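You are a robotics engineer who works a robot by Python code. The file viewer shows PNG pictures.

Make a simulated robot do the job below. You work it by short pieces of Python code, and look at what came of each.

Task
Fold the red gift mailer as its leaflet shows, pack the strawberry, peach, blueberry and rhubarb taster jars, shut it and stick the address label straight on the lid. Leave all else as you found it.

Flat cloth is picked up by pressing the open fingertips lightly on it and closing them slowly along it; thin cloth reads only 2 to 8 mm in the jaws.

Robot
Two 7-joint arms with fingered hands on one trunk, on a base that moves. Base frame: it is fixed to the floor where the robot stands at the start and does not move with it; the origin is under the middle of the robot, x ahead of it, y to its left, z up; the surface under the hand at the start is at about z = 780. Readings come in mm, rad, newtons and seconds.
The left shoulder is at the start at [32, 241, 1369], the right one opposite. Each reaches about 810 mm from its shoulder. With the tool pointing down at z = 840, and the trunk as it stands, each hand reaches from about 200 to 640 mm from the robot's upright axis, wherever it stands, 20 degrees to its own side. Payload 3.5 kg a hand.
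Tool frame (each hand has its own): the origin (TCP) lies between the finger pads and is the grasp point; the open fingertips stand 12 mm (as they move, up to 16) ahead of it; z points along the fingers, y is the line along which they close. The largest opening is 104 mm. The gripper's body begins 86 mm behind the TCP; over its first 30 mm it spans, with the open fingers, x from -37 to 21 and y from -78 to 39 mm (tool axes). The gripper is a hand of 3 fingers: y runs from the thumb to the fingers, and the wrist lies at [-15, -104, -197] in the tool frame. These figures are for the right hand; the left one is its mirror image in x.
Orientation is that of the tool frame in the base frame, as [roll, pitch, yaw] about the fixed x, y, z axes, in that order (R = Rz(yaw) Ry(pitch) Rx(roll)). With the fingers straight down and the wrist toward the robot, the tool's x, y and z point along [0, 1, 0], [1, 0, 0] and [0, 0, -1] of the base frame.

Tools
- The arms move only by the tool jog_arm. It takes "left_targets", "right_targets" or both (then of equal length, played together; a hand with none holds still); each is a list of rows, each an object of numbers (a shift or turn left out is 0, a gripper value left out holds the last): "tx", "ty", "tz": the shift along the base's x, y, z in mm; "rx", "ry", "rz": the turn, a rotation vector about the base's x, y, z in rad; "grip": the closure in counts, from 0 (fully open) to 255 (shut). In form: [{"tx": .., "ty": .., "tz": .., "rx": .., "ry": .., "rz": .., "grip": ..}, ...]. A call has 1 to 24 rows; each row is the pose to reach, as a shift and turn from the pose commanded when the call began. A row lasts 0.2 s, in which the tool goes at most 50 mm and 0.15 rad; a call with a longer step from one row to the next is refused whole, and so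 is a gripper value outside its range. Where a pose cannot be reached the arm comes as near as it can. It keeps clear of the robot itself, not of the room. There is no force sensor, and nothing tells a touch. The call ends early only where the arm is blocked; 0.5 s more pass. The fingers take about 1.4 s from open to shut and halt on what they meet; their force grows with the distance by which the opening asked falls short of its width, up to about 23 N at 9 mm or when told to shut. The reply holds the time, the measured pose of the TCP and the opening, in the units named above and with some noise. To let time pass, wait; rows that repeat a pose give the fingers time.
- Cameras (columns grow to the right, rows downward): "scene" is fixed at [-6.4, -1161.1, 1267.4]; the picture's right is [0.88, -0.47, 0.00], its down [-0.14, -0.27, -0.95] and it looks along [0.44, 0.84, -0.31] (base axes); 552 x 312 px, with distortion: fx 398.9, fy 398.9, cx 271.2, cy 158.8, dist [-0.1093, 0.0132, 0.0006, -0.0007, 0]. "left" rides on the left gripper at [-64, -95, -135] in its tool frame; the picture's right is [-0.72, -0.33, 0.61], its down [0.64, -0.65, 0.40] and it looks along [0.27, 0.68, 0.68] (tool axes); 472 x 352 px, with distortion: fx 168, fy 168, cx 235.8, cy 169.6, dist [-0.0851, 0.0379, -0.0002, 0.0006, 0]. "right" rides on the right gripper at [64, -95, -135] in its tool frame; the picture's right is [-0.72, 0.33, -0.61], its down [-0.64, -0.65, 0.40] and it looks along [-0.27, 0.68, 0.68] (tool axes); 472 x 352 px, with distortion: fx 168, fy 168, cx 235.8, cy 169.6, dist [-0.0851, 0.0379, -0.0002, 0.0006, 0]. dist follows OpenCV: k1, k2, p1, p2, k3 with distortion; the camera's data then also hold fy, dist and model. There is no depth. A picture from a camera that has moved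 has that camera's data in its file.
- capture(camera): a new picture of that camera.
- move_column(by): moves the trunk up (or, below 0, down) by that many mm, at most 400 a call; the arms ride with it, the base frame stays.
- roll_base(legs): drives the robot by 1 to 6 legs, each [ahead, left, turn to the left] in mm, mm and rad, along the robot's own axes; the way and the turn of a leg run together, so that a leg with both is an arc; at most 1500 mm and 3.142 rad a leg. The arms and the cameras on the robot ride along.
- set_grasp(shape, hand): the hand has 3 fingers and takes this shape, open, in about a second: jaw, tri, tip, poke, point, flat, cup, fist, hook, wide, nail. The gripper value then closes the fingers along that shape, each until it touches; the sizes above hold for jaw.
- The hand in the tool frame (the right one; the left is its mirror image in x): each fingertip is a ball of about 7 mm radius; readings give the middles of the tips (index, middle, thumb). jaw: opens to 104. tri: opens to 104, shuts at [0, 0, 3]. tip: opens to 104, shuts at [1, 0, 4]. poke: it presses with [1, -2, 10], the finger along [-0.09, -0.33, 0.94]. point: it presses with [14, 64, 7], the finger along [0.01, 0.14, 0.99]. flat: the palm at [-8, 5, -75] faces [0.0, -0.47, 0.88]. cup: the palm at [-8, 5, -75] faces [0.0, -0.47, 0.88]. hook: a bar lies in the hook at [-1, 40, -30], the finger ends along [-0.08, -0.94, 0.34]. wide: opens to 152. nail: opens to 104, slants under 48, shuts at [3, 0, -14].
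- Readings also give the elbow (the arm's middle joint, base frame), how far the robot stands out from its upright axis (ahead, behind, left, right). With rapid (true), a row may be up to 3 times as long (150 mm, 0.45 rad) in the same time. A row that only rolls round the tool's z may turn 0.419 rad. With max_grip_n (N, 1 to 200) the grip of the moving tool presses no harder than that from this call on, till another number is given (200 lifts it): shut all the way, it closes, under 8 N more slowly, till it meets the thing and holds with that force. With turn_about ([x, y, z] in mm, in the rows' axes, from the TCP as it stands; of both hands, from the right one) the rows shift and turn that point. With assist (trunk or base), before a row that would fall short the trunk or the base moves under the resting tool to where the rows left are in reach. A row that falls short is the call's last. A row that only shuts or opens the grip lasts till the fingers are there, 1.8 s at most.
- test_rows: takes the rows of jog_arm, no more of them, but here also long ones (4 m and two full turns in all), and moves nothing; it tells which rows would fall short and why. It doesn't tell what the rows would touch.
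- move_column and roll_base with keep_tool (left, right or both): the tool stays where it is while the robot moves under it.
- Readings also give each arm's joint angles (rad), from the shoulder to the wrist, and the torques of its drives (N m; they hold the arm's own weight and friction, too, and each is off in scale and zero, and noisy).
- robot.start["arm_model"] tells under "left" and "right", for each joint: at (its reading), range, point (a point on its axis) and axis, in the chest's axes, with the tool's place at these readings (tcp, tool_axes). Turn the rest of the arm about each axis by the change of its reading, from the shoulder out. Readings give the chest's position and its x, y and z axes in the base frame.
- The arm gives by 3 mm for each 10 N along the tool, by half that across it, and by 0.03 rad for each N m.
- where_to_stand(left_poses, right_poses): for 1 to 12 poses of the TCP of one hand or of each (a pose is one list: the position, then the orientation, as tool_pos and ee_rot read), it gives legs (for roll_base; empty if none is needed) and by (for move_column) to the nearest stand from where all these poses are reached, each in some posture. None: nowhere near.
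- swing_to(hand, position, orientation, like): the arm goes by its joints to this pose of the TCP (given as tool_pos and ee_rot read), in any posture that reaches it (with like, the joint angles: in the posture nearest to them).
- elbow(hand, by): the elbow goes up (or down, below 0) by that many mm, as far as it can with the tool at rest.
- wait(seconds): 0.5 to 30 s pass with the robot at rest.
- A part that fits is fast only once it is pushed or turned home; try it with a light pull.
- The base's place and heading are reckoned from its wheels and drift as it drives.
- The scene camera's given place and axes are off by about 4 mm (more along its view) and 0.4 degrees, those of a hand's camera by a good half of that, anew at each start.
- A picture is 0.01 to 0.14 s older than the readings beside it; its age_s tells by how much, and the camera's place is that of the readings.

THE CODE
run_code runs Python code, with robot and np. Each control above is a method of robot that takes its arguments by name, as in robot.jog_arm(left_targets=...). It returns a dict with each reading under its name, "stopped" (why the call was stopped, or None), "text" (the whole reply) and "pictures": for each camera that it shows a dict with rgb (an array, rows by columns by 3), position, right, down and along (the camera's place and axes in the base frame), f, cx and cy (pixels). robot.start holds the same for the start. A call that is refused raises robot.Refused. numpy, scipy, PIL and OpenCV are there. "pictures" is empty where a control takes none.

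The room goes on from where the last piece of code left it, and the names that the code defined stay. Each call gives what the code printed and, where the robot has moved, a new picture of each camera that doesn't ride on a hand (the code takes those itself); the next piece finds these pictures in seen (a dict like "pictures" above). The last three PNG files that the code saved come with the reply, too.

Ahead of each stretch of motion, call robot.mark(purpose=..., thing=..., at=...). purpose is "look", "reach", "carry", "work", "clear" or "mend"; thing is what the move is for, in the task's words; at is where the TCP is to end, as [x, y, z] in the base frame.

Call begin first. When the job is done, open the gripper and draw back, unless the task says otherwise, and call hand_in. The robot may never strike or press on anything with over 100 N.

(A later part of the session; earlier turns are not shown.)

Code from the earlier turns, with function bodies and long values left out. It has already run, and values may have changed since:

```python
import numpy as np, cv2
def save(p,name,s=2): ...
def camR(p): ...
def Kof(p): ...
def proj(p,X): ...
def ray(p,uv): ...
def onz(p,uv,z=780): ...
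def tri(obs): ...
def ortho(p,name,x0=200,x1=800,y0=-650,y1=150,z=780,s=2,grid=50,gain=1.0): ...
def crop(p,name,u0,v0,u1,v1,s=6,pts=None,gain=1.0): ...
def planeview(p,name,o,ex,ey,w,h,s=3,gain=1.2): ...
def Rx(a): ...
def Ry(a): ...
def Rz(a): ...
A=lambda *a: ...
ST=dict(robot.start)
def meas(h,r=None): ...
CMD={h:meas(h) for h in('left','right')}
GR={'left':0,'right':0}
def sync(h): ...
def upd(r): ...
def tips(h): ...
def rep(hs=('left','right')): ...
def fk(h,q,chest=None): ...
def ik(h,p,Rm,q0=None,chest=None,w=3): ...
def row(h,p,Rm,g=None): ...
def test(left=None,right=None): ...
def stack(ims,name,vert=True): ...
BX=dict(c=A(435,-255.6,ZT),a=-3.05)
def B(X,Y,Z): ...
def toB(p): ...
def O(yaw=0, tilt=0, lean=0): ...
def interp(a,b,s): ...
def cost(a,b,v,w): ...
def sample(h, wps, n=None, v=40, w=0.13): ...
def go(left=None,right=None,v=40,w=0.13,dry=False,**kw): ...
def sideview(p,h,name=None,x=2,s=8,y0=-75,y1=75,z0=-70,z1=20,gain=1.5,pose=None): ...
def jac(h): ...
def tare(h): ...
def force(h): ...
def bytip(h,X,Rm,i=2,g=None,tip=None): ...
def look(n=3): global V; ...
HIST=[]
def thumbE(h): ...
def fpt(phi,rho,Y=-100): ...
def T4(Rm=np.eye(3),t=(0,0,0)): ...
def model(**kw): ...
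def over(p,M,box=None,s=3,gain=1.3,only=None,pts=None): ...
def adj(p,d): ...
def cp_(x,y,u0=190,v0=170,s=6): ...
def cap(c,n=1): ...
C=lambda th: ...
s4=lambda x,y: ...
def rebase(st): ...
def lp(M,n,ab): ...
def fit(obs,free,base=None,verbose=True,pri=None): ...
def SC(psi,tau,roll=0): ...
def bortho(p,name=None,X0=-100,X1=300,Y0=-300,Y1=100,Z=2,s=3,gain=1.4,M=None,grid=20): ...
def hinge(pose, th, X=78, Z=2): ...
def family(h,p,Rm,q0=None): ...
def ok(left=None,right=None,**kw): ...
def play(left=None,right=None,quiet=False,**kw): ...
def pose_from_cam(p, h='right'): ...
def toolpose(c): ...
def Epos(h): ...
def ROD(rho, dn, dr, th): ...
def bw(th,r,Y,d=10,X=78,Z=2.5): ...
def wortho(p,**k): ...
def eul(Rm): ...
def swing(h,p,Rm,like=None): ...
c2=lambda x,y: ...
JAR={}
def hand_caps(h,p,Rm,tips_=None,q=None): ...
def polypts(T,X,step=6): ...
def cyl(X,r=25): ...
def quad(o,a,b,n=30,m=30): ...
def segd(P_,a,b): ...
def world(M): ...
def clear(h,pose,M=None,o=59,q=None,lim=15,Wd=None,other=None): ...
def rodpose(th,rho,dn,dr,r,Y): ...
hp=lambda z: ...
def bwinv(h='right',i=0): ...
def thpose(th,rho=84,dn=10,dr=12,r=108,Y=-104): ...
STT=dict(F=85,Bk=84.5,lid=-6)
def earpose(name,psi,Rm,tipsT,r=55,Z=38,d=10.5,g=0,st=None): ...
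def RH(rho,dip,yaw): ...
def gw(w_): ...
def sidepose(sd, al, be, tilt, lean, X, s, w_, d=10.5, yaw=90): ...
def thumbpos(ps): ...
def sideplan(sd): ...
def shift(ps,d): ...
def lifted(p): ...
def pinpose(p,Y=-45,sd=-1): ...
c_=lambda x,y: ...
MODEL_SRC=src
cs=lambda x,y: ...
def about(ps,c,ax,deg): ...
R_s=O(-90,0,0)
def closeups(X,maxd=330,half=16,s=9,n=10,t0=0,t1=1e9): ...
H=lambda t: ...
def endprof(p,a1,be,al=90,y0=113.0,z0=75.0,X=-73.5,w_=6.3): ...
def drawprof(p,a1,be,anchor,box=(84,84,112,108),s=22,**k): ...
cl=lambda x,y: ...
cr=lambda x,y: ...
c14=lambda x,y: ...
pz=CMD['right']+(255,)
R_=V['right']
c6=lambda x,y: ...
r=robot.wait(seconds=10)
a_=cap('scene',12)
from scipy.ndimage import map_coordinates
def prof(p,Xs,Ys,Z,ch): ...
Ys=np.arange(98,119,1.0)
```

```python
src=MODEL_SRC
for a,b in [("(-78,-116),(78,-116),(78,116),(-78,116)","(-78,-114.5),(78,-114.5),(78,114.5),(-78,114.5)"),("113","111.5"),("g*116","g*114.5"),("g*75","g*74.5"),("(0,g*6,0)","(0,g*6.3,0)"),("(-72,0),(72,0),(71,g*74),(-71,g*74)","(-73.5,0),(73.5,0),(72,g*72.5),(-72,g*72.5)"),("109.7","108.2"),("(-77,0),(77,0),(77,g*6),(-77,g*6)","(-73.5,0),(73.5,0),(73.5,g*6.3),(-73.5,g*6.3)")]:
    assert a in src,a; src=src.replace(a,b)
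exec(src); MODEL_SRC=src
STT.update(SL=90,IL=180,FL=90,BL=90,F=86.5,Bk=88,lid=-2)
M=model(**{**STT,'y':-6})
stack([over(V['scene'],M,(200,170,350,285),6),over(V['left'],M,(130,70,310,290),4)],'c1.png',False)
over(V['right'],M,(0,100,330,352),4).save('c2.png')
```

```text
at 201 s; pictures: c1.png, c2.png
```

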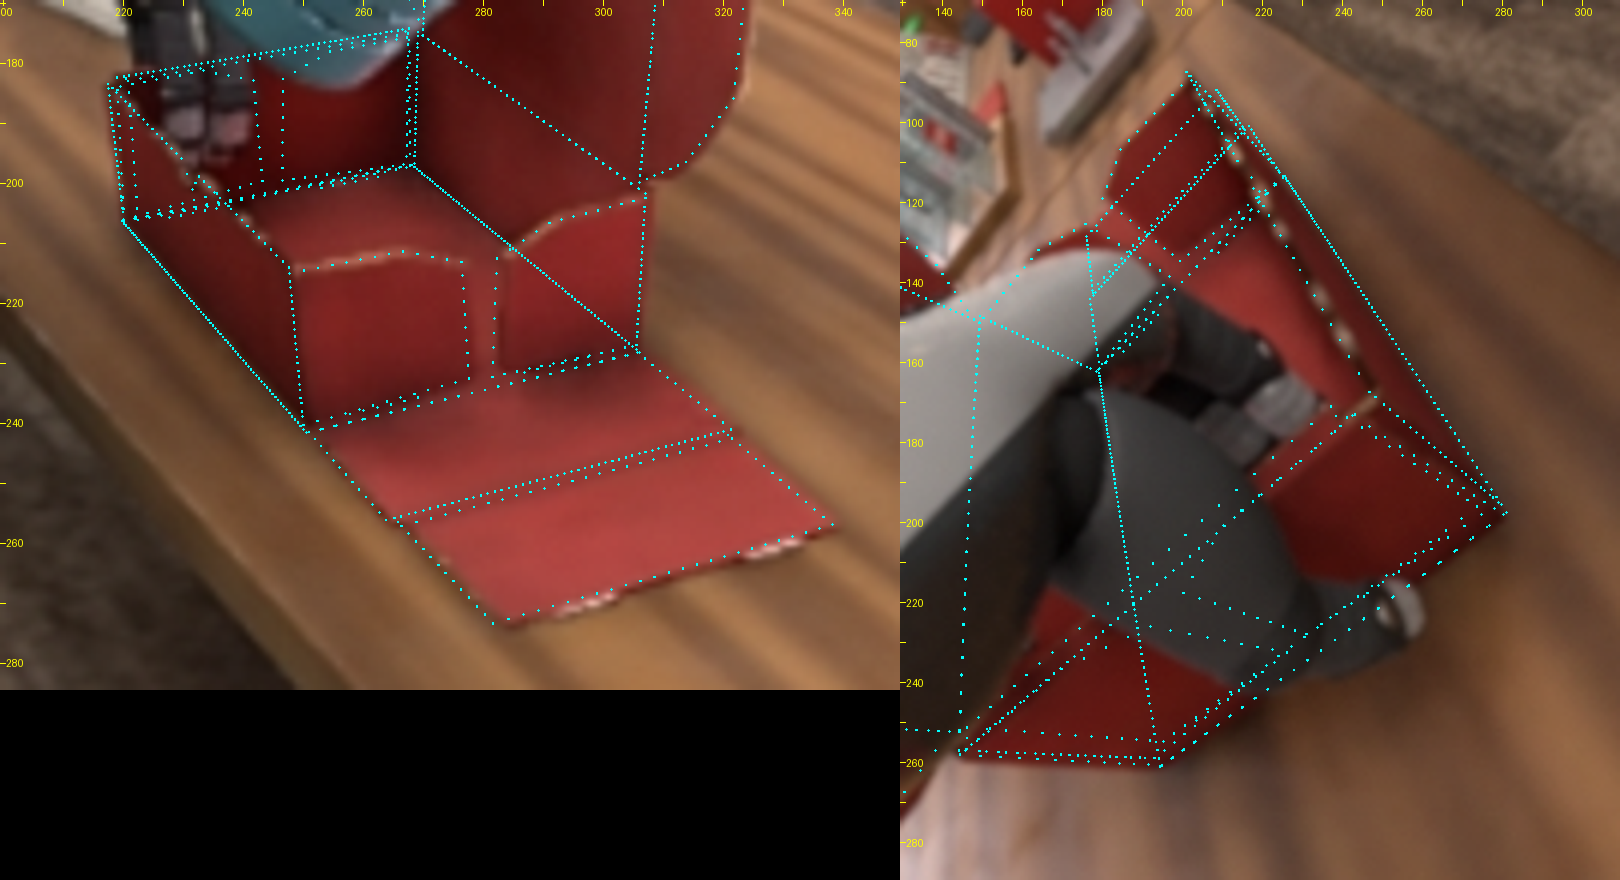

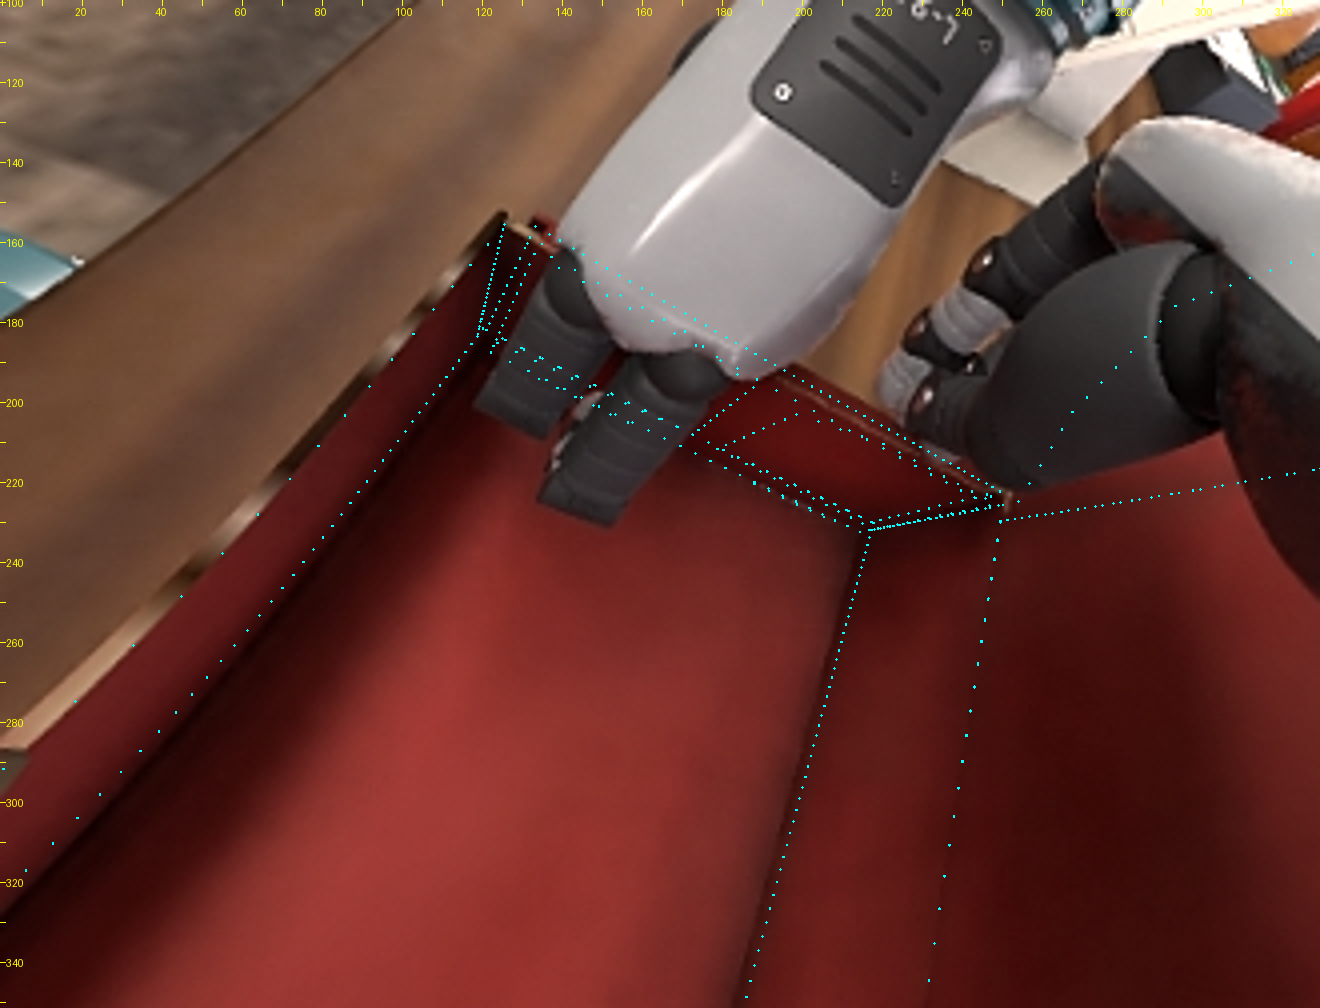

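```python
rebase(dict(x=0.5,y=-6,yaw=0.3))
M0=model(**STT)
K,PS=sideplan(-1)
ent=shift(PS[0],(0,4,-2)); preE=shift(ent,(-52,0,2)); ent2=shift(ent,(-9,0,-3))
pinL=(B(-79.8,45,46),O(0,6,-15))
PIT=23
def lifted(p): return dict(STT,pitch=p,z=79*np.sin(np.radians(p)),x=79*(1-np.cos(np.radians(p))))
def pinposeL(p):
    T=model(**lifted(p))['F'][0]; T0=model(**lifted(0))['F'][0]; D=T@np.linalg.inv(T0)
    return (D[:3,:3]@pinL[0]+D[:3,3],O(0,6-0.85*p,-15),255)
cr_=CMD['right']; cl_=CMD['left']
wr=[(B(12,40,128),O(82,0,-8),255),(B(-25,-110,135),O(88,2,-25),170),(B(-90,-200,75),interp(cr_,preE,.9)[1],gw(60)),preE]
wl=[(B(-53,112,95),R_s,gw(32)),(B(-68,85,108),O(-50,3,-6),gw(38)),(B(-80,52,98),O(-5,6,-14),gw(42)),(pinL[0]+A(0,0,20),pinL[1],gw(42)),(pinL[0],pinL[1],gw(42))]
print(toB(preE[0]),toB(ent2[0]),toB(pinposeL(PIT)[0]))
print(ok(right=wr+[ent2]+PS[1:6]), ok(left=wl+[pinposeL(p) for p in(8,16,23)]))
Rr_=sample('right',wr,v=38,w=.14); Ll_=[(cl_[0],cl_[1],GR['left'])]*2+sample('left',wl,v=30,w=.14)
n=max(len(Rr_),len(Ll_)); print(len(Rr_),len(Ll_))
pad=lambda x,n:x+[x[-1]]*(n-len(x))
og=lambda g:7+max(0,103.6-.41*g)/2
for a,b in zip(pad(Ll_,n),pad(Rr_,n)):
    print(clear('left',a,M0,o=og(a[2]),lim=5,other=hand_caps('right',b[0],b[1],og(b[2]))),clear('right',b,M0,o=og(b[2]),lim=8))
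```

```text
{'c': array([ 425.2, -264.6,  780. ]), 'a': -1.1999999999999997}
[-108.2 -283.1   22.2] [ -65.2 -283.1   17.2] [-49.6  45.  104.5]
left hand would fall short: row 10, 11, 12, 13, 14, 15, 16, 17 (row 10: joint 5, 7 at its end (1 is at the shoulder); short by 4.0 mm and 0.052 rad; another posture of the arm reaches the last pose; with assist the robot looks for a place from which the rows are in reach)
left fingertips at the last pose, as now bent (base frame): [[399.0, -226.0, 877.0], [399.0, -210.0, 873.0], [355.0, -219.0, 887.0]]
True False
12 17
{} {}
{} {}
{} {}
{} {}
{} {}
{} {}
{} {}
{} {}
{} {}
{} {}
{} {}
{} {}
{} {}
{} {}
{} {}
{} {}
{} {}
at 201 s; pictures: scene
```

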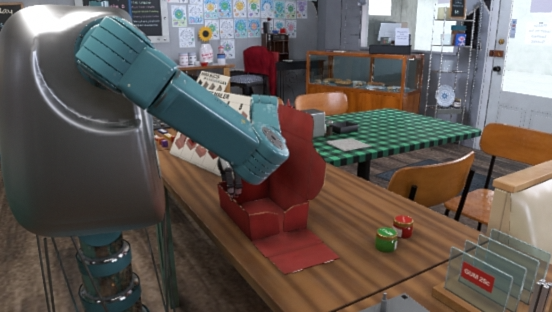

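```python
pinL=(B(-50,111.3,36),R_s)
def pinposeL(p):
    T=model(**lifted(p))['base'][0]; T0=model(**lifted(0))['base'][0]; D=T@np.linalg.inv(T0)
    return (D[:3,:3]@pinL[0]+D[:3,3],D[:3,:3]@pinL[1],255)
print(toB(pinposeL(PIT)[0]),ok(left=[pinposeL(p) for p in(0,8,16,23)]))
q=ik('left',*pinposeL(PIT)[:2],q0=np.array(ST['left_joint angles']))[0]; print(q.round(2),clear('left',pinposeL(PIT),model(**lifted(PIT)),o=11,q=q,lim=15))
print(clear('right',ent2,model(**lifted(PIT)),o=37,lim=15),clear('right',preE,model(**lifted(PIT/2)),o=37,lim=15))
Wd=world(model(**lifted(PIT))); 
for n in ['lid','tuck','DL','DR']:
    print(n,[ (k,round(np.min(np.linalg.norm(Wd[n][:,None]-Wd[k][None],axis=2)))) for k in list(JAR)+['leaflet']])
```

```text
[-26.1 111.3  83.6] True
[ 1.   0.6 -1.1  1.5 -1.4  1.3  2.3] {'thumbtip/SL': -1, 'idxtip/IL': -1, 'idx/IL': -1, 'midtip/IL': -1, 'thumbtip/FL': 2, 'idxtip/FL': 2, 'idxprox/PL': 2, 'idxprox/IL': 2, 'midtip/FL': 2, 'idx/FL': 3, 'thumbtip/IL': 5, 'thumb/SL': 5, 'idx/PL': 5, 'idxprox/FL': 5, 'idxtip/SL': 6, 'idx/SL': 6, 'midtip/SL': 6, 'thumb/FL': 8, 'idxprox/SL': 8, 'mid/IL': 10, 'thumb/PL': 11, 'thumb/IL': 11, 'thumbbase/SL': 11, 'thumbbase/PL': 11, 'mid/FL': 13, 'thumbbase/FL': 14, 'idxtip/F': 15, 'idx/F': 15, 'idxprox/F': 15}
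{'idxtip/table': 6, 'thumbtip/table': 7, 'mid/IR': 13, 'idx/table': 14} {'idxtip/table': 11, 'thumbtip/table': 12}
lid [('straw', 191), ('mint', 173), ('blue', 200), ('peach', 280), ('rhub', 457), ('grape', 149), ('leaflet', 223)]
tuck [('straw', 219), ('mint', 223), ('blue', 221), ('peach', 306), ('rhub', 469), ('grape', 211), ('leaflet', 248)]
DL [('straw', 369), ('mint', 374), ('blue', 174), ('peach', 229), ('rhub', 401), ('grape', 114), ('leaflet', 170)]
DR [('straw', 155), ('mint', 131), ('blue', 356), ('peach', 476), ('rhub', 654), ('grape', 351), ('leaflet', 432)]
at 201 s; pictures: scene
```

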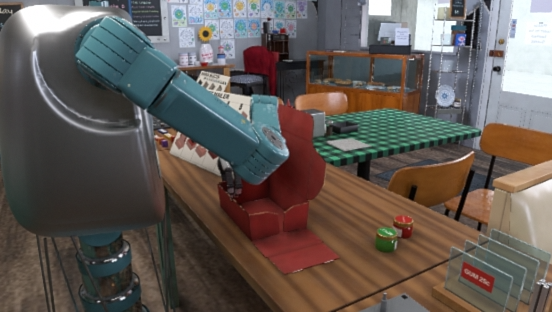

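```python
Rr_=sample('right',wr,v=38,w=.14); n=len(Rr_)
Ll_=[(B(-51,112,39),R_s,gw(20))]+[pinposeL(0)]*(n-4)+[pinposeL(p) for p in(2,6,11,16,20,23)]
assert ok(right=wr)
robot.mark(purpose='reach',thing='right side wall of the red gift mailer',at=ent2[0].tolist())
play(left=Ll_,right=Rr_,max_grip_n=200)
look()
Mp=model(**lifted(PIT))
stack([over(V['right'],Mp,(60,60,400,330),3),over(V['scene'],Mp,(190,110,380,290),5)],'a.png',False)
```

```text
t 204.9 stopped None
left [ 402.8 -153.6  864.6] err [ 1.3 -0.8  1. ] [ 0.1 -0.1 -0. ] w 3.8 q [0.99, 0.57, -1.17, 1.44, -1.39, 1.33, 2.33] tq [11.6, 2.32, 5.04, 2.04, 0.63, 0.15, 0.14] elb [280.2, 122.1, 1080.8]
   tips [[392.6, -159.5, 865.2], [411.3, -164.0, 857.1], [402.4, -142.4, 862.7]]
right [ 310.6 -543.   804.1] err [-0.5  2.4  1.9] [0.2 0.  0.2] w 61.2 q [-0.72, 1.03, -0.12, 2.04, -0.6, 0.21, 0.05] tq [-0.82, 5.55, 2.46, 2.66, 0.16, 0.04, 0.12] elb [-27.9, -753.6, 1108.5]
   tips [[310.5, -506.4, 799.0], [320.8, -506.7, 811.7], [312.4, -581.5, 800.6]]
at 205 s; pictures: scene, a.png
```

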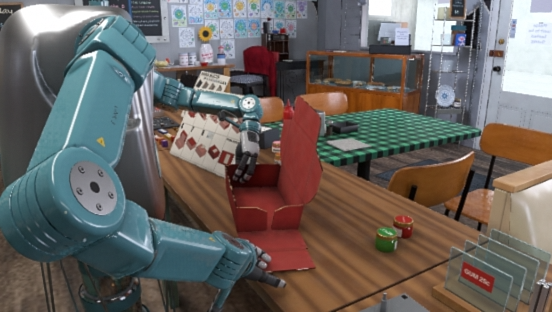

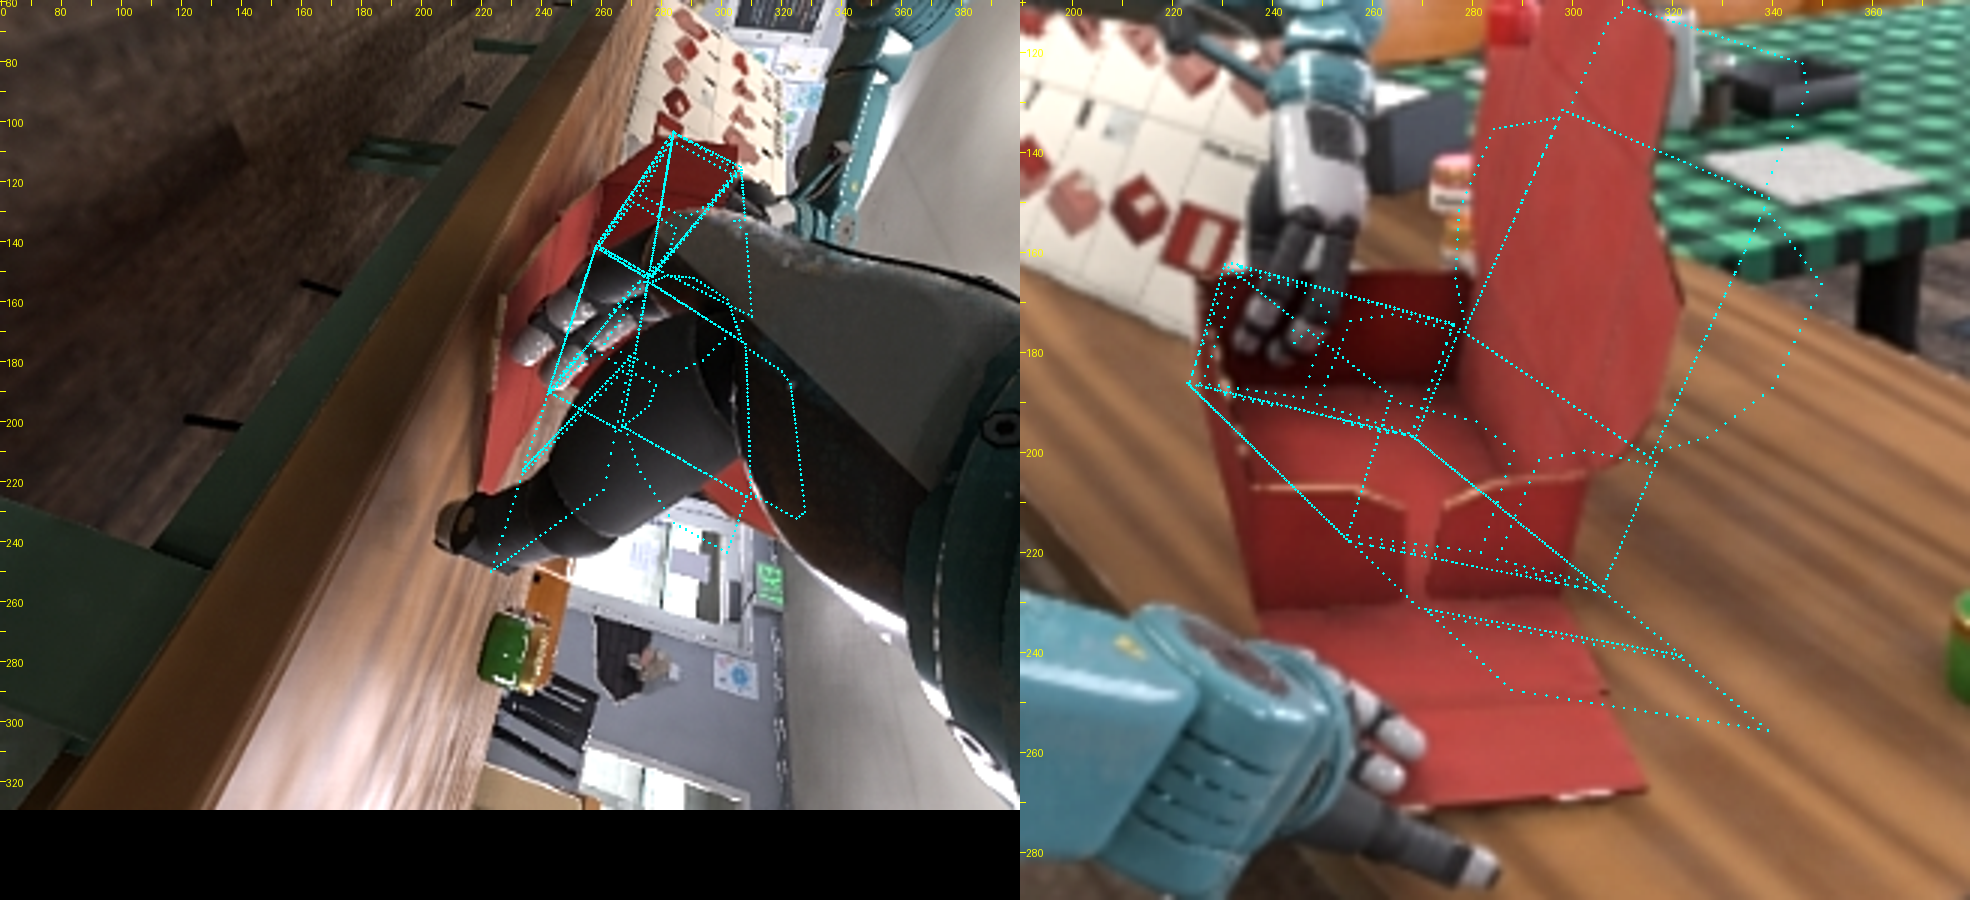

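```python
S_=V['scene']; cs=lambda x,y:A(190+(x-1020)/5-.5,110+y/5-.5); R_=V['right']; c3=lambda x,y:A(60+x/3-.5,60+y/3-.5)
obs=[(S_,'IR',(72,-72.5),cs(1647,790)),(S_,'SR',(77,-74.5),cs(1605,690)),(S_,'base',(78,-114.5),cs(1567,597)),(S_,'base',(-78,-114.5),cs(1255,610)),(S_,'F',(-73.5,-111.5),cs(1248,487)),(S_,'Bk',(73,-111.5),cs(1590,470)),(S_,'IL',(72,72.5),cs(1455,385)),(S_,'F',(-73.5,111.5),cs(1197,283)),
(R_,'IR',(-72,-72.5),c3(499,293)),(R_,'base',(-78,114.5),c3(668,147)),(R_,'F',(-73.5,111.5),c3(737,145))]
st=fit(obs,['x','y','z','yaw','roll','pitch','SR','F'],{**STT,'z':20})
M=model(**st)
stack([over(V['right'],M,(160,60,400,300),3),over(V['scene'],M,(190,110,380,290),5)],'a.png',False)
over(V['left'],M,None,3).save('c1.png')
print([toB(x).round().tolist() for x in M['base'][1]],[toB(x).round().tolist() for x in M['IR'][1]])
```

```text
{'F': 82.1, 'Bk': 88, 'lid': -2, 'BR': 86, 'FR': 86, 'FL': 90, 'BL': 90, 'SL': 90, 'IL': 180, 'z': 32.3, 'x': -2.5, 'y': -3.8, 'yaw': -13.6, 'roll': 7.5, 'pitch': 4.0, 'SR': 2.0} res [ 0.5  0.3  0.6 -0.8  0.1  0.6  0.7  0.8 -0.7 -0.9 -0.2  0.4  0.7 -0.1 -0.3 -1.2 -0.  -0.3 -1.9 -1.9  1.   1.1]
[[-106.0, -96.0, 24.0], [45.0, -132.0, 13.0], [101.0, 88.0, 43.0], [-50.0, 125.0, 54.0]] [[-121.0, -175.0, 16.0], [22.0, -209.0, 6.0], [3.0, -279.0, -1.0], [-137.0, -245.0, 9.0]]
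at 205 s; pictures: a.png, c1.png
```

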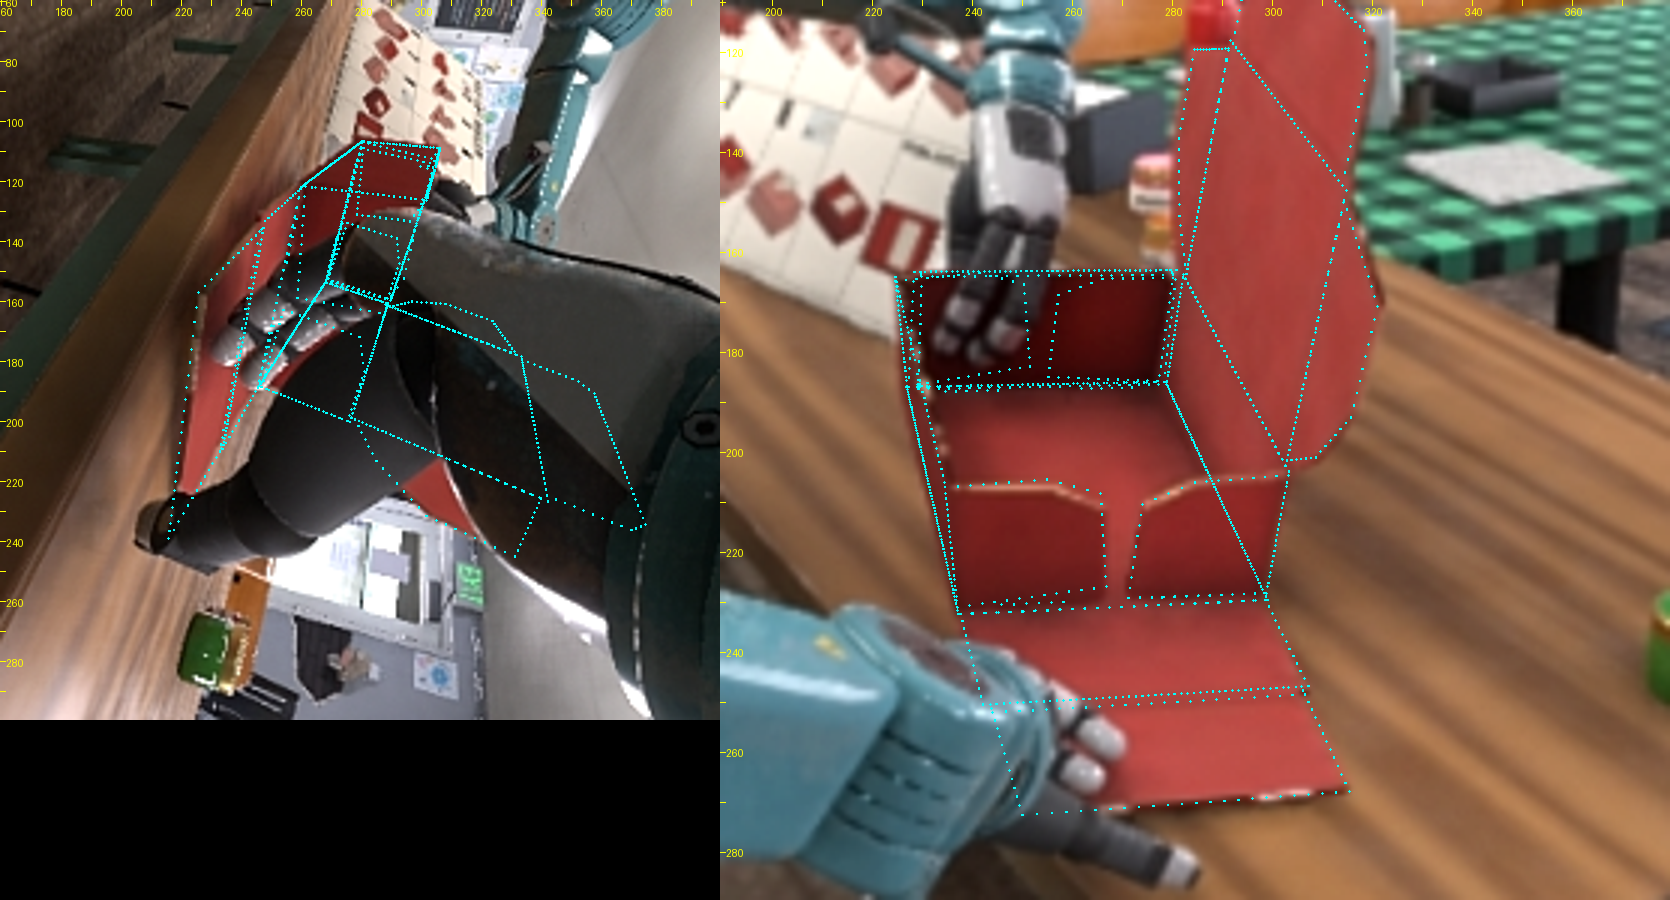

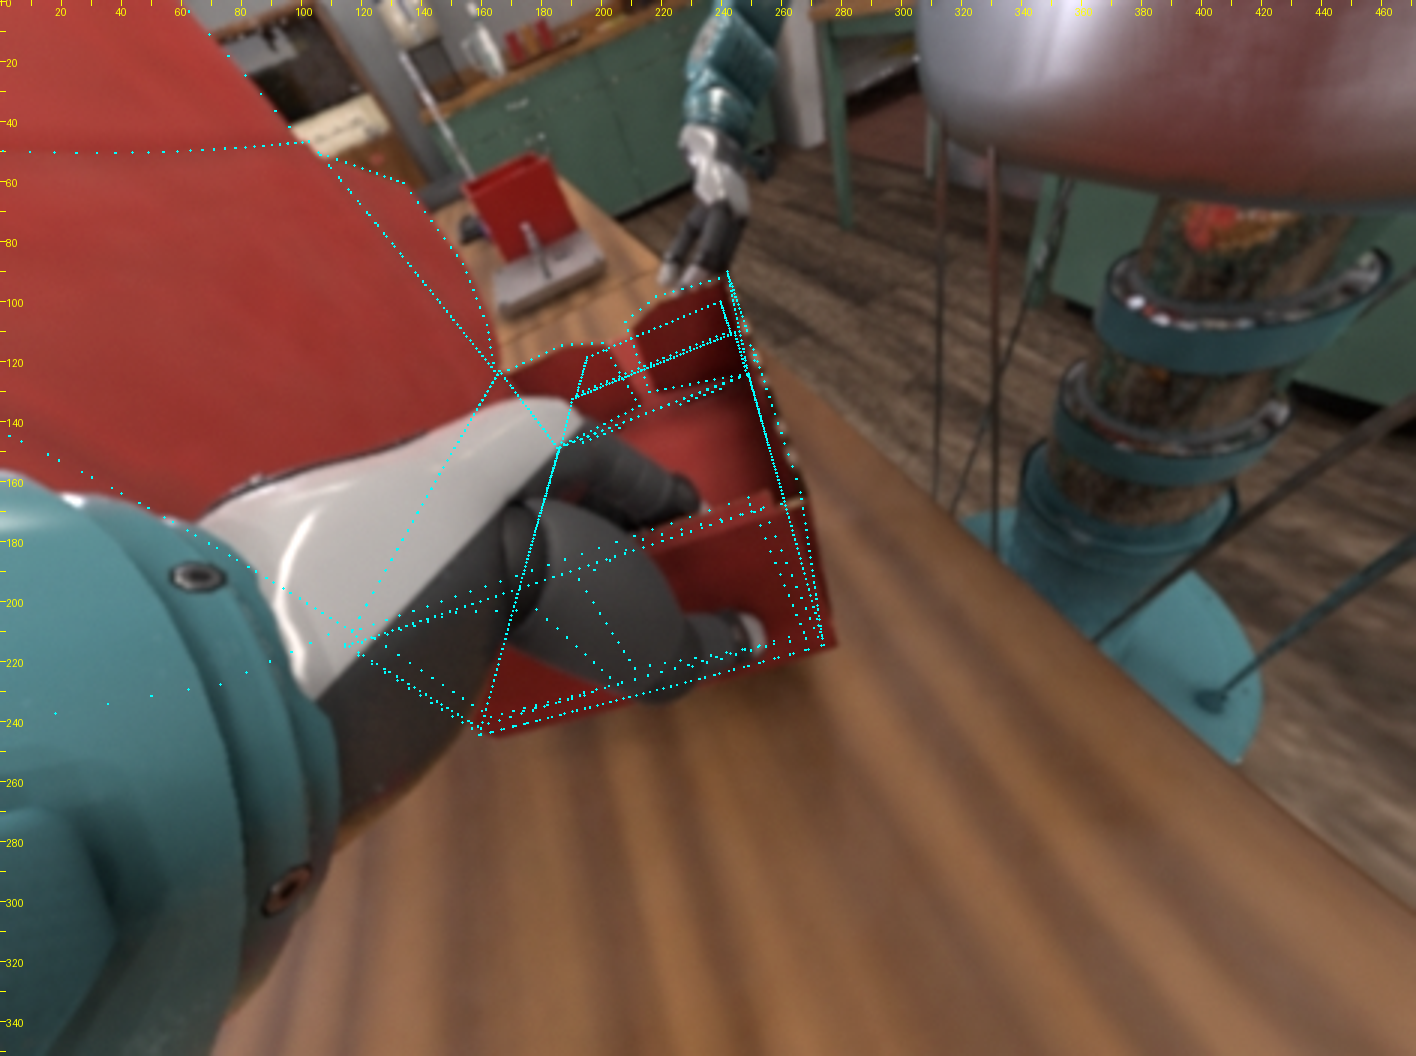

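```python
pb=shift(CMD['right']+(GR['right'],),(-48,0,2))
assert ok(right=[pb])
robot.mark(purpose='mend',thing='right side wall, free it from under the fingers',at=pb[0].tolist())
go(right=[pb],v=25); rep(['left'])
look()
stack([over(V['right'],M,(160,60,400,300),3),over(V['scene'],M,(190,110,380,290),5)],'a.png',False)
```

```text
t 205.8 stopped None
right [ 261.4 -544.3  804.6] err [-1.7  0.1  0.4] [ 0.  -0.1  0.2] w 60.8 q [-0.94, 0.92, 0.02, 2.08, -0.61, 0.28, -0.05] tq [-1.53, 3.95, 2.33, 4.22, 0.28, 0.36, 0.15] elb [-70.3, -741.7, 1122.5]
   tips [[260.7, -508.5, 798.8], [271.6, -508.0, 812.1], [263.2, -582.8, 801.2]]
t 205.8 stopped None
left [ 402.5 -153.3  864.1] err [ 1.  -0.5  0.5] [0.2 0.4 0.2] w 2.9 q [0.99, 0.57, -1.17, 1.44, -1.39, 1.33, 2.33] tq [11.78, 0.94, 5.28, 1.72, 0.73, 0.05, -0.05] elb [280.2, 122.1, 1080.8]
   tips [[396.2, -160.1, 862.2], [411.3, -161.0, 855.2], [401.0, -142.7, 861.7]]
at 206 s; pictures: scene, a.png
```

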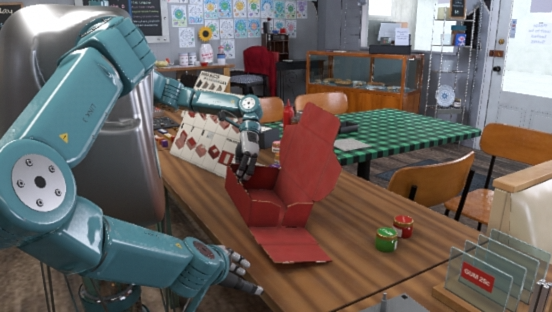

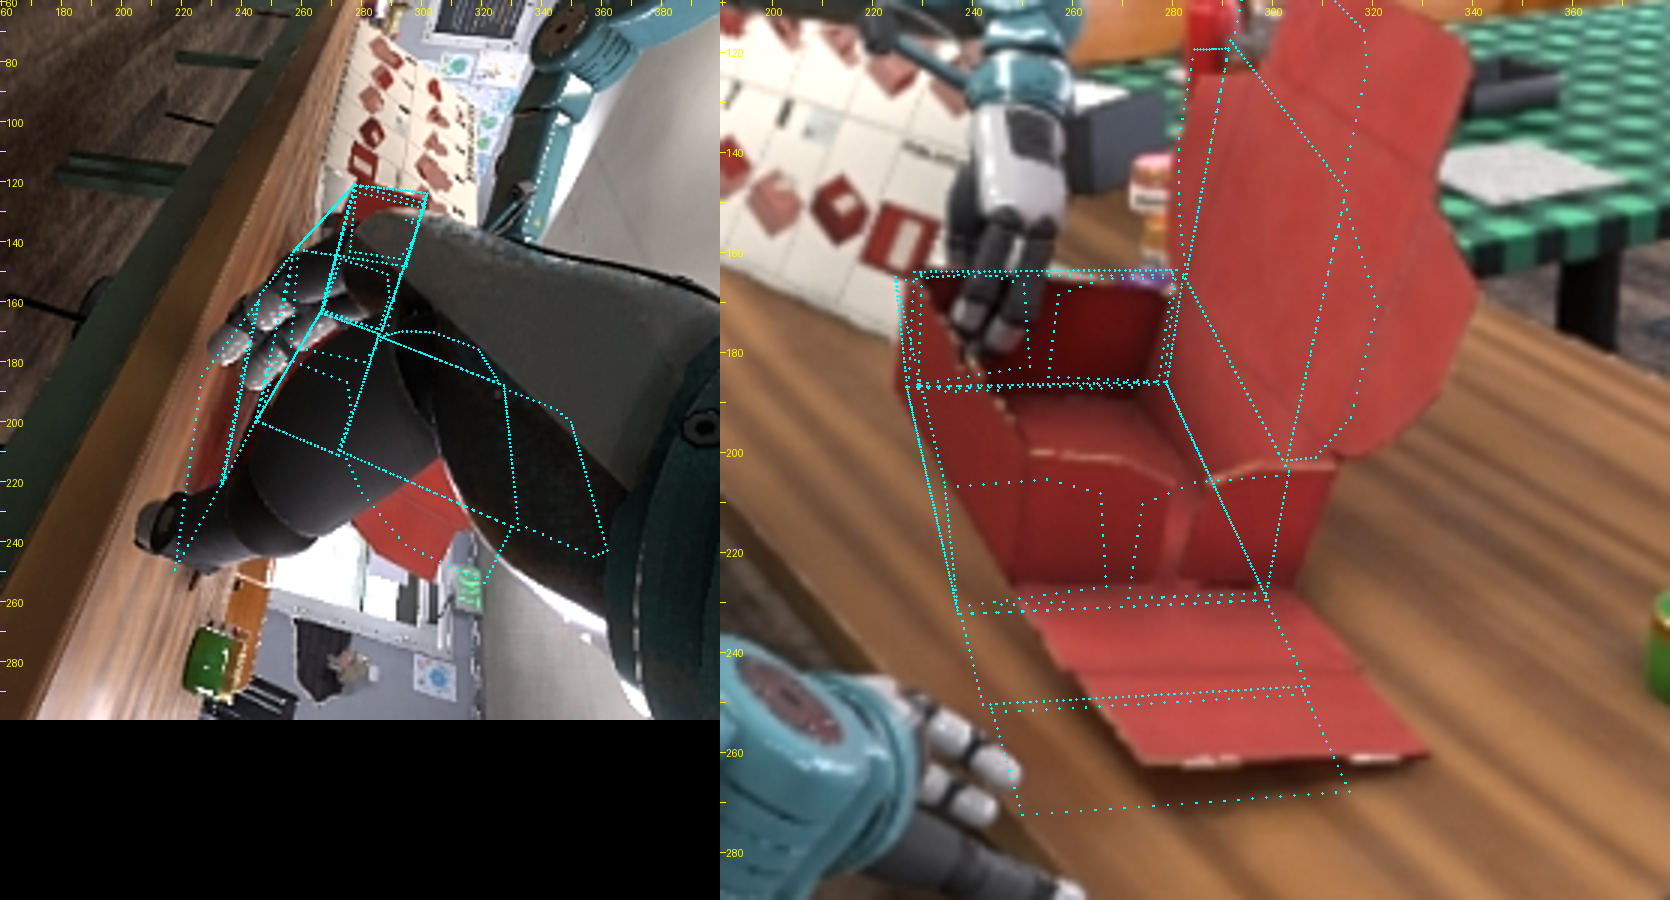

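```python
S_=V['scene']; cs=lambda x,y:A(190+(x-720)/5-.5,110+y/5-.5); R_=V['right']
obs=[(S_,'IR',(72,-72.5),cs(1431,755)),(S_,'IR',(-72,-72.5),cs(1143,764)),(S_,'SR',(77,-74.5),cs(1363,666)),(S_,'SR',(-77,-74.5),cs(1063,669)),(S_,'base',(78,-114.5),cs(1295,583)),(S_,'base',(-78,-114.5),cs(1013,585)),(S_,'F',(-73.5,-111.5),cs(1028,451)),(S_,'Bk',(73,-111.5),cs(1337,461)),(S_,'IL',(72,72.5),cs(1140,396)),(S_,'F',(-73.5,111.5),cs(907,277)),(S_,'base',(-78,114.5),cs(895,388))]
st=fit(obs,['x','y','z','yaw','roll','pitch','SR','F'],{**STT,'z':20})
M=model(**st)
stack([over(V['right'],M,(160,60,400,300),3),over(V['scene'],M,(190,110,380,290),5)],'a.png',False)
print([toB(x).round().tolist() for x in M['base'][1]],[toB(x).round().tolist() for x in M['IR'][1]])
T=M['base'][0]; print(np.linalg.inv(T)@np.r_[tips('left').mean(0),1])
```

```text
{'F': 84.4, 'Bk': 88, 'lid': -2, 'BR': 86, 'FR': 86, 'FL': 90, 'BL': 90, 'SL': 90, 'IL': 180, 'z': 29.0, 'x': 8.5, 'y': 4.2, 'yaw': -4.7, 'roll': 4.9, 'pitch': 11.0, 'SR': 1.2} res [ 0.1 -0.3 -0.7  0.5 -0.2 -0.6  0.8 -0.1  0.7  1.   0.4  0.6 -0.1 -0.3 -0.6 -0.4 -0.7  0.6  0.1 -0.9  0.4 -0.1]
[[-79.0, -103.0, 35.0], [74.0, -116.0, 6.0], [96.0, 111.0, 25.0], [-57.0, 124.0, 54.0]] [[-82.0, -184.0, 29.0], [62.0, -196.0, 1.0], [53.0, -267.0, -3.0], [-88.0, -256.0, 24.0]]
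[-50.4 105.4  31.9   1. ]
at 206 s; pictures: a.png
```

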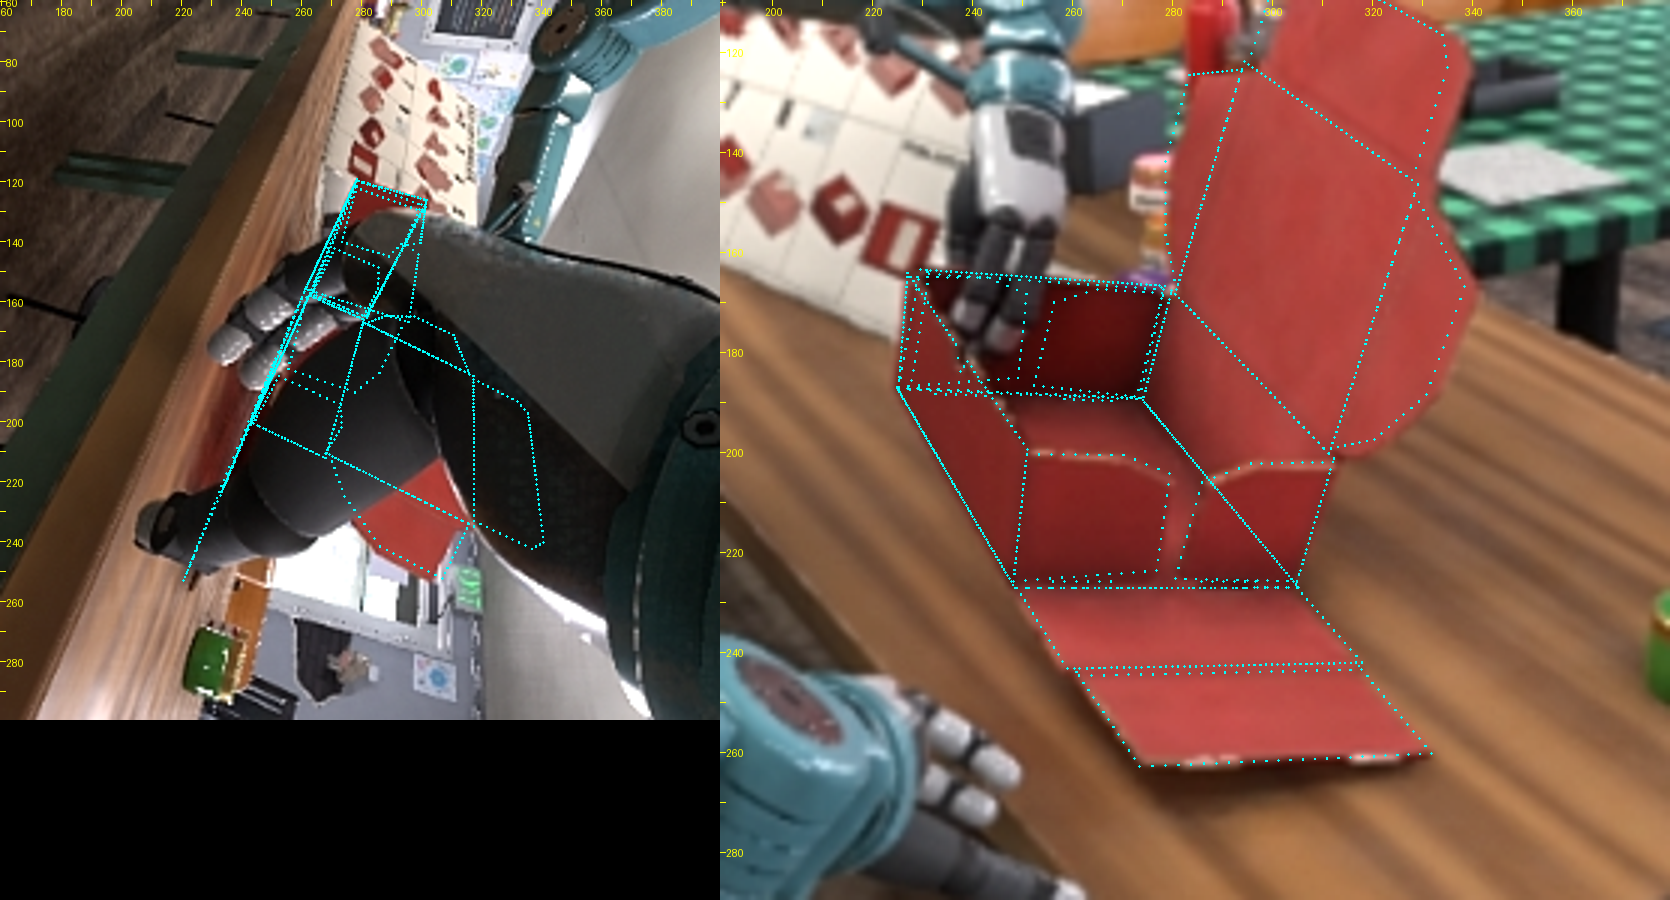

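```python
ey=Rz(BX['a']-4)@A(0,1,0)
pl2=about(CMD['left']+(255,),CMD['left'][0],ey,11); pl2=(pl2[0]+A(0,0,0),pl2[1],255)
if ok(left=[pl2]):
    robot.mark(purpose='work',thing='red gift mailer (tip it to raise the right panel)',at=pl2[0].tolist())
    go(left=[pl2],w=.07); look()
    stack([over(V['right'],None,(160,60,400,300),3),over(V['scene'],None,(190,110,380,290),5)],'a.png',False)
```

```text
t 206.9 stopped None
left [ 402.9 -153.7  864.1] err [ 1.4 -0.9  0.5] [-0.  -0.1  0.3] w 2.9 q [1.02, 0.46, -1.18, 1.2, -1.28, 1.48, 2.3] tq [11.59, 0.74, 4.83, 2.27, 0.68, 0.27, -0.03] elb [300.0, 93.8, 1076.1]
   tips [[394.0, -159.9, 865.0], [409.6, -159.5, 855.9], [397.9, -143.0, 864.0]]
at 207 s; pictures: scene, a.png
```

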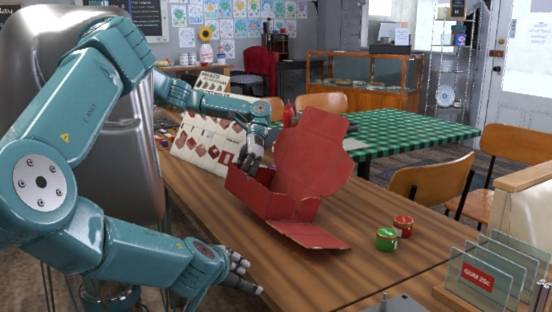

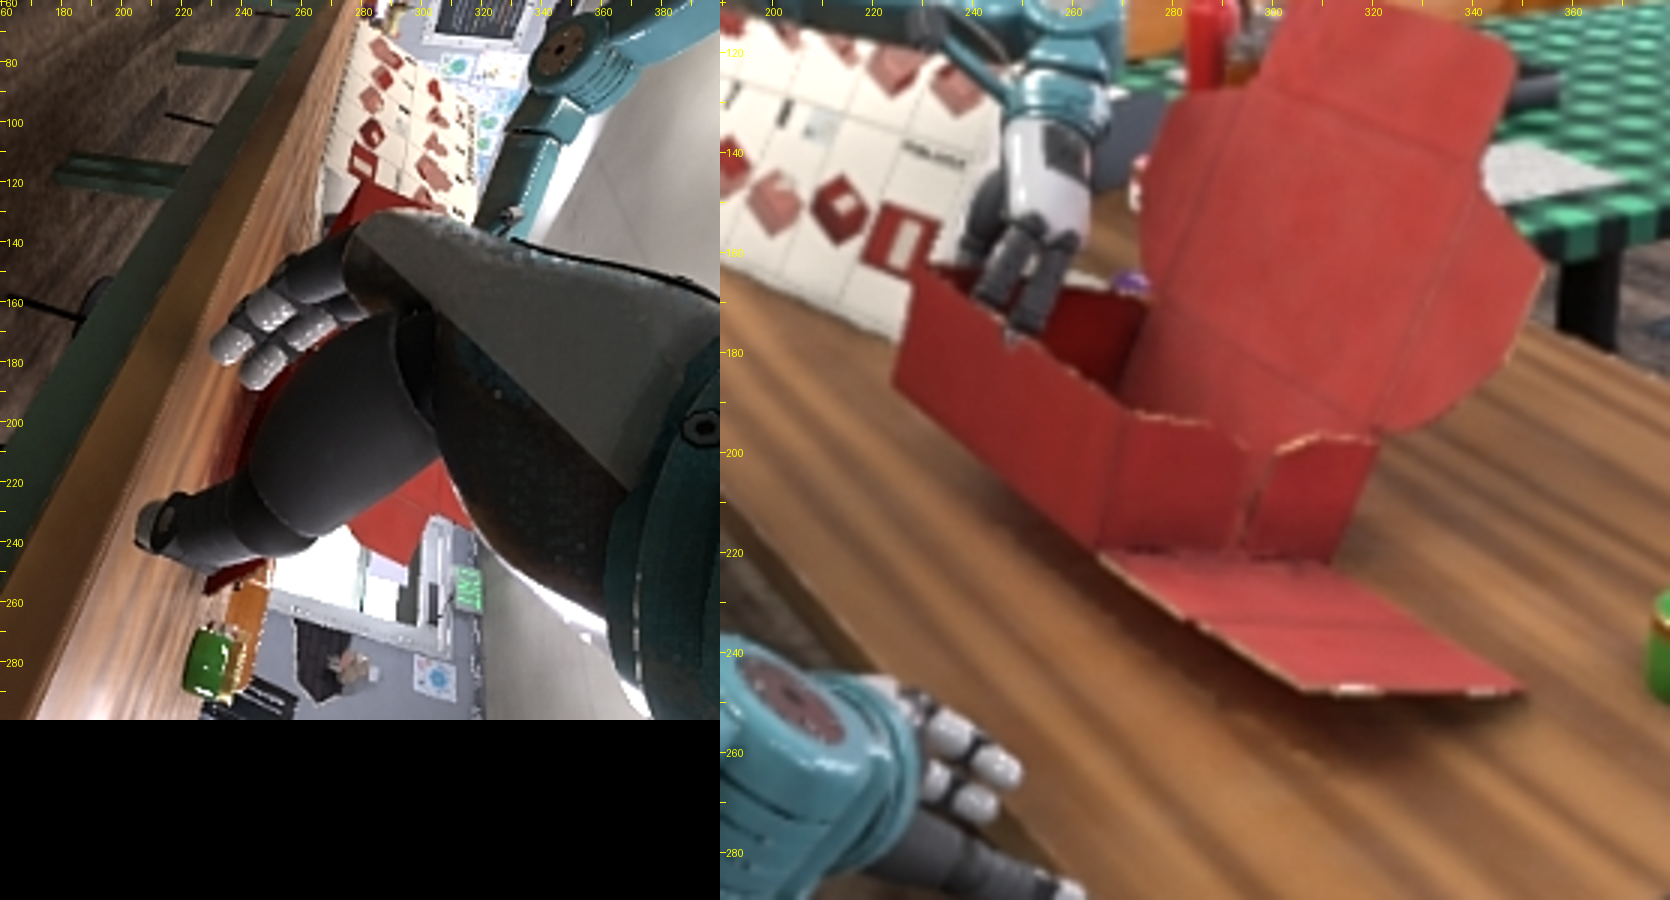

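```python
S_=V['scene']; R_=V['right']
obs=[(S_,'IR',(72,-72.5),cs(1527,688)),(S_,'IR',(-72,-72.5),cs(1303,691)),(S_,'SR',(-77,-74.5),cs(1185,619)),(S_,'base',(78,-114.5),cs(1332,564)),(S_,'base',(-78,-114.5),cs(1098,553)),(S_,'F',(-73.5,-111.5),cs(1124,411)),(S_,'Bk',(73,-111.5),cs(1381,440)),(S_,'F',(-73.5,111.5),cs(915,268)),(S_,'base',(-78,114.5),cs(891,381)),(R_,'IR',(72,-72.5),A(160+207/3-.5,60+592/3-.5)),(R_,'base',(-78,114.5),A(160+362/3-.5,60+179/3-.5))]
st=fit(obs,['x','y','z','yaw','roll','pitch','SR','F'],{**STT,'z':20})
M=model(**st)
stack([over(V['right'],M,(160,60,400,300),3),over(V['scene'],M,(190,110,380,290),5)],'a.png',False)
print([toB(x).round().tolist() for x in M['base'][1]],[toB(x).round().tolist() for x in M['IR'][1]])
T=M['base'][0]; print(np.linalg.inv(T)@np.r_[tips('left').mean(0),1])
```

```text
{'F': 84.1, 'Bk': 88, 'lid': -2, 'BR': 86, 'FR': 86, 'FL': 90, 'BL': 90, 'SL': 90, 'IL': 180, 'z': 30.6, 'x': 21.8, 'y': 8.0, 'yaw': 6.9, 'roll': 3.2, 'pitch': 17.7, 'SR': 3.4} res [ 0.4 -0.3 -0.5 -0.4  0.3 -0.5  0.6  0.3 -0.1  0.5 -0.   0.2 -0.9 -0.6  0.1 -0.5  0.1  0.8 -1.   0.   0.6  0.1]
[[-40.0, -115.0, 49.0], [107.0, -97.0, 2.0], [84.0, 131.0, 14.0], [-64.0, 113.0, 61.0]] [[-26.0, -194.0, 48.0], [113.0, -178.0, 3.0], [120.0, -250.0, 4.0], [-16.0, -266.0, 48.0]]
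[-49.7 108.9  30.6   1. ]
at 207 s; pictures: a.png
```

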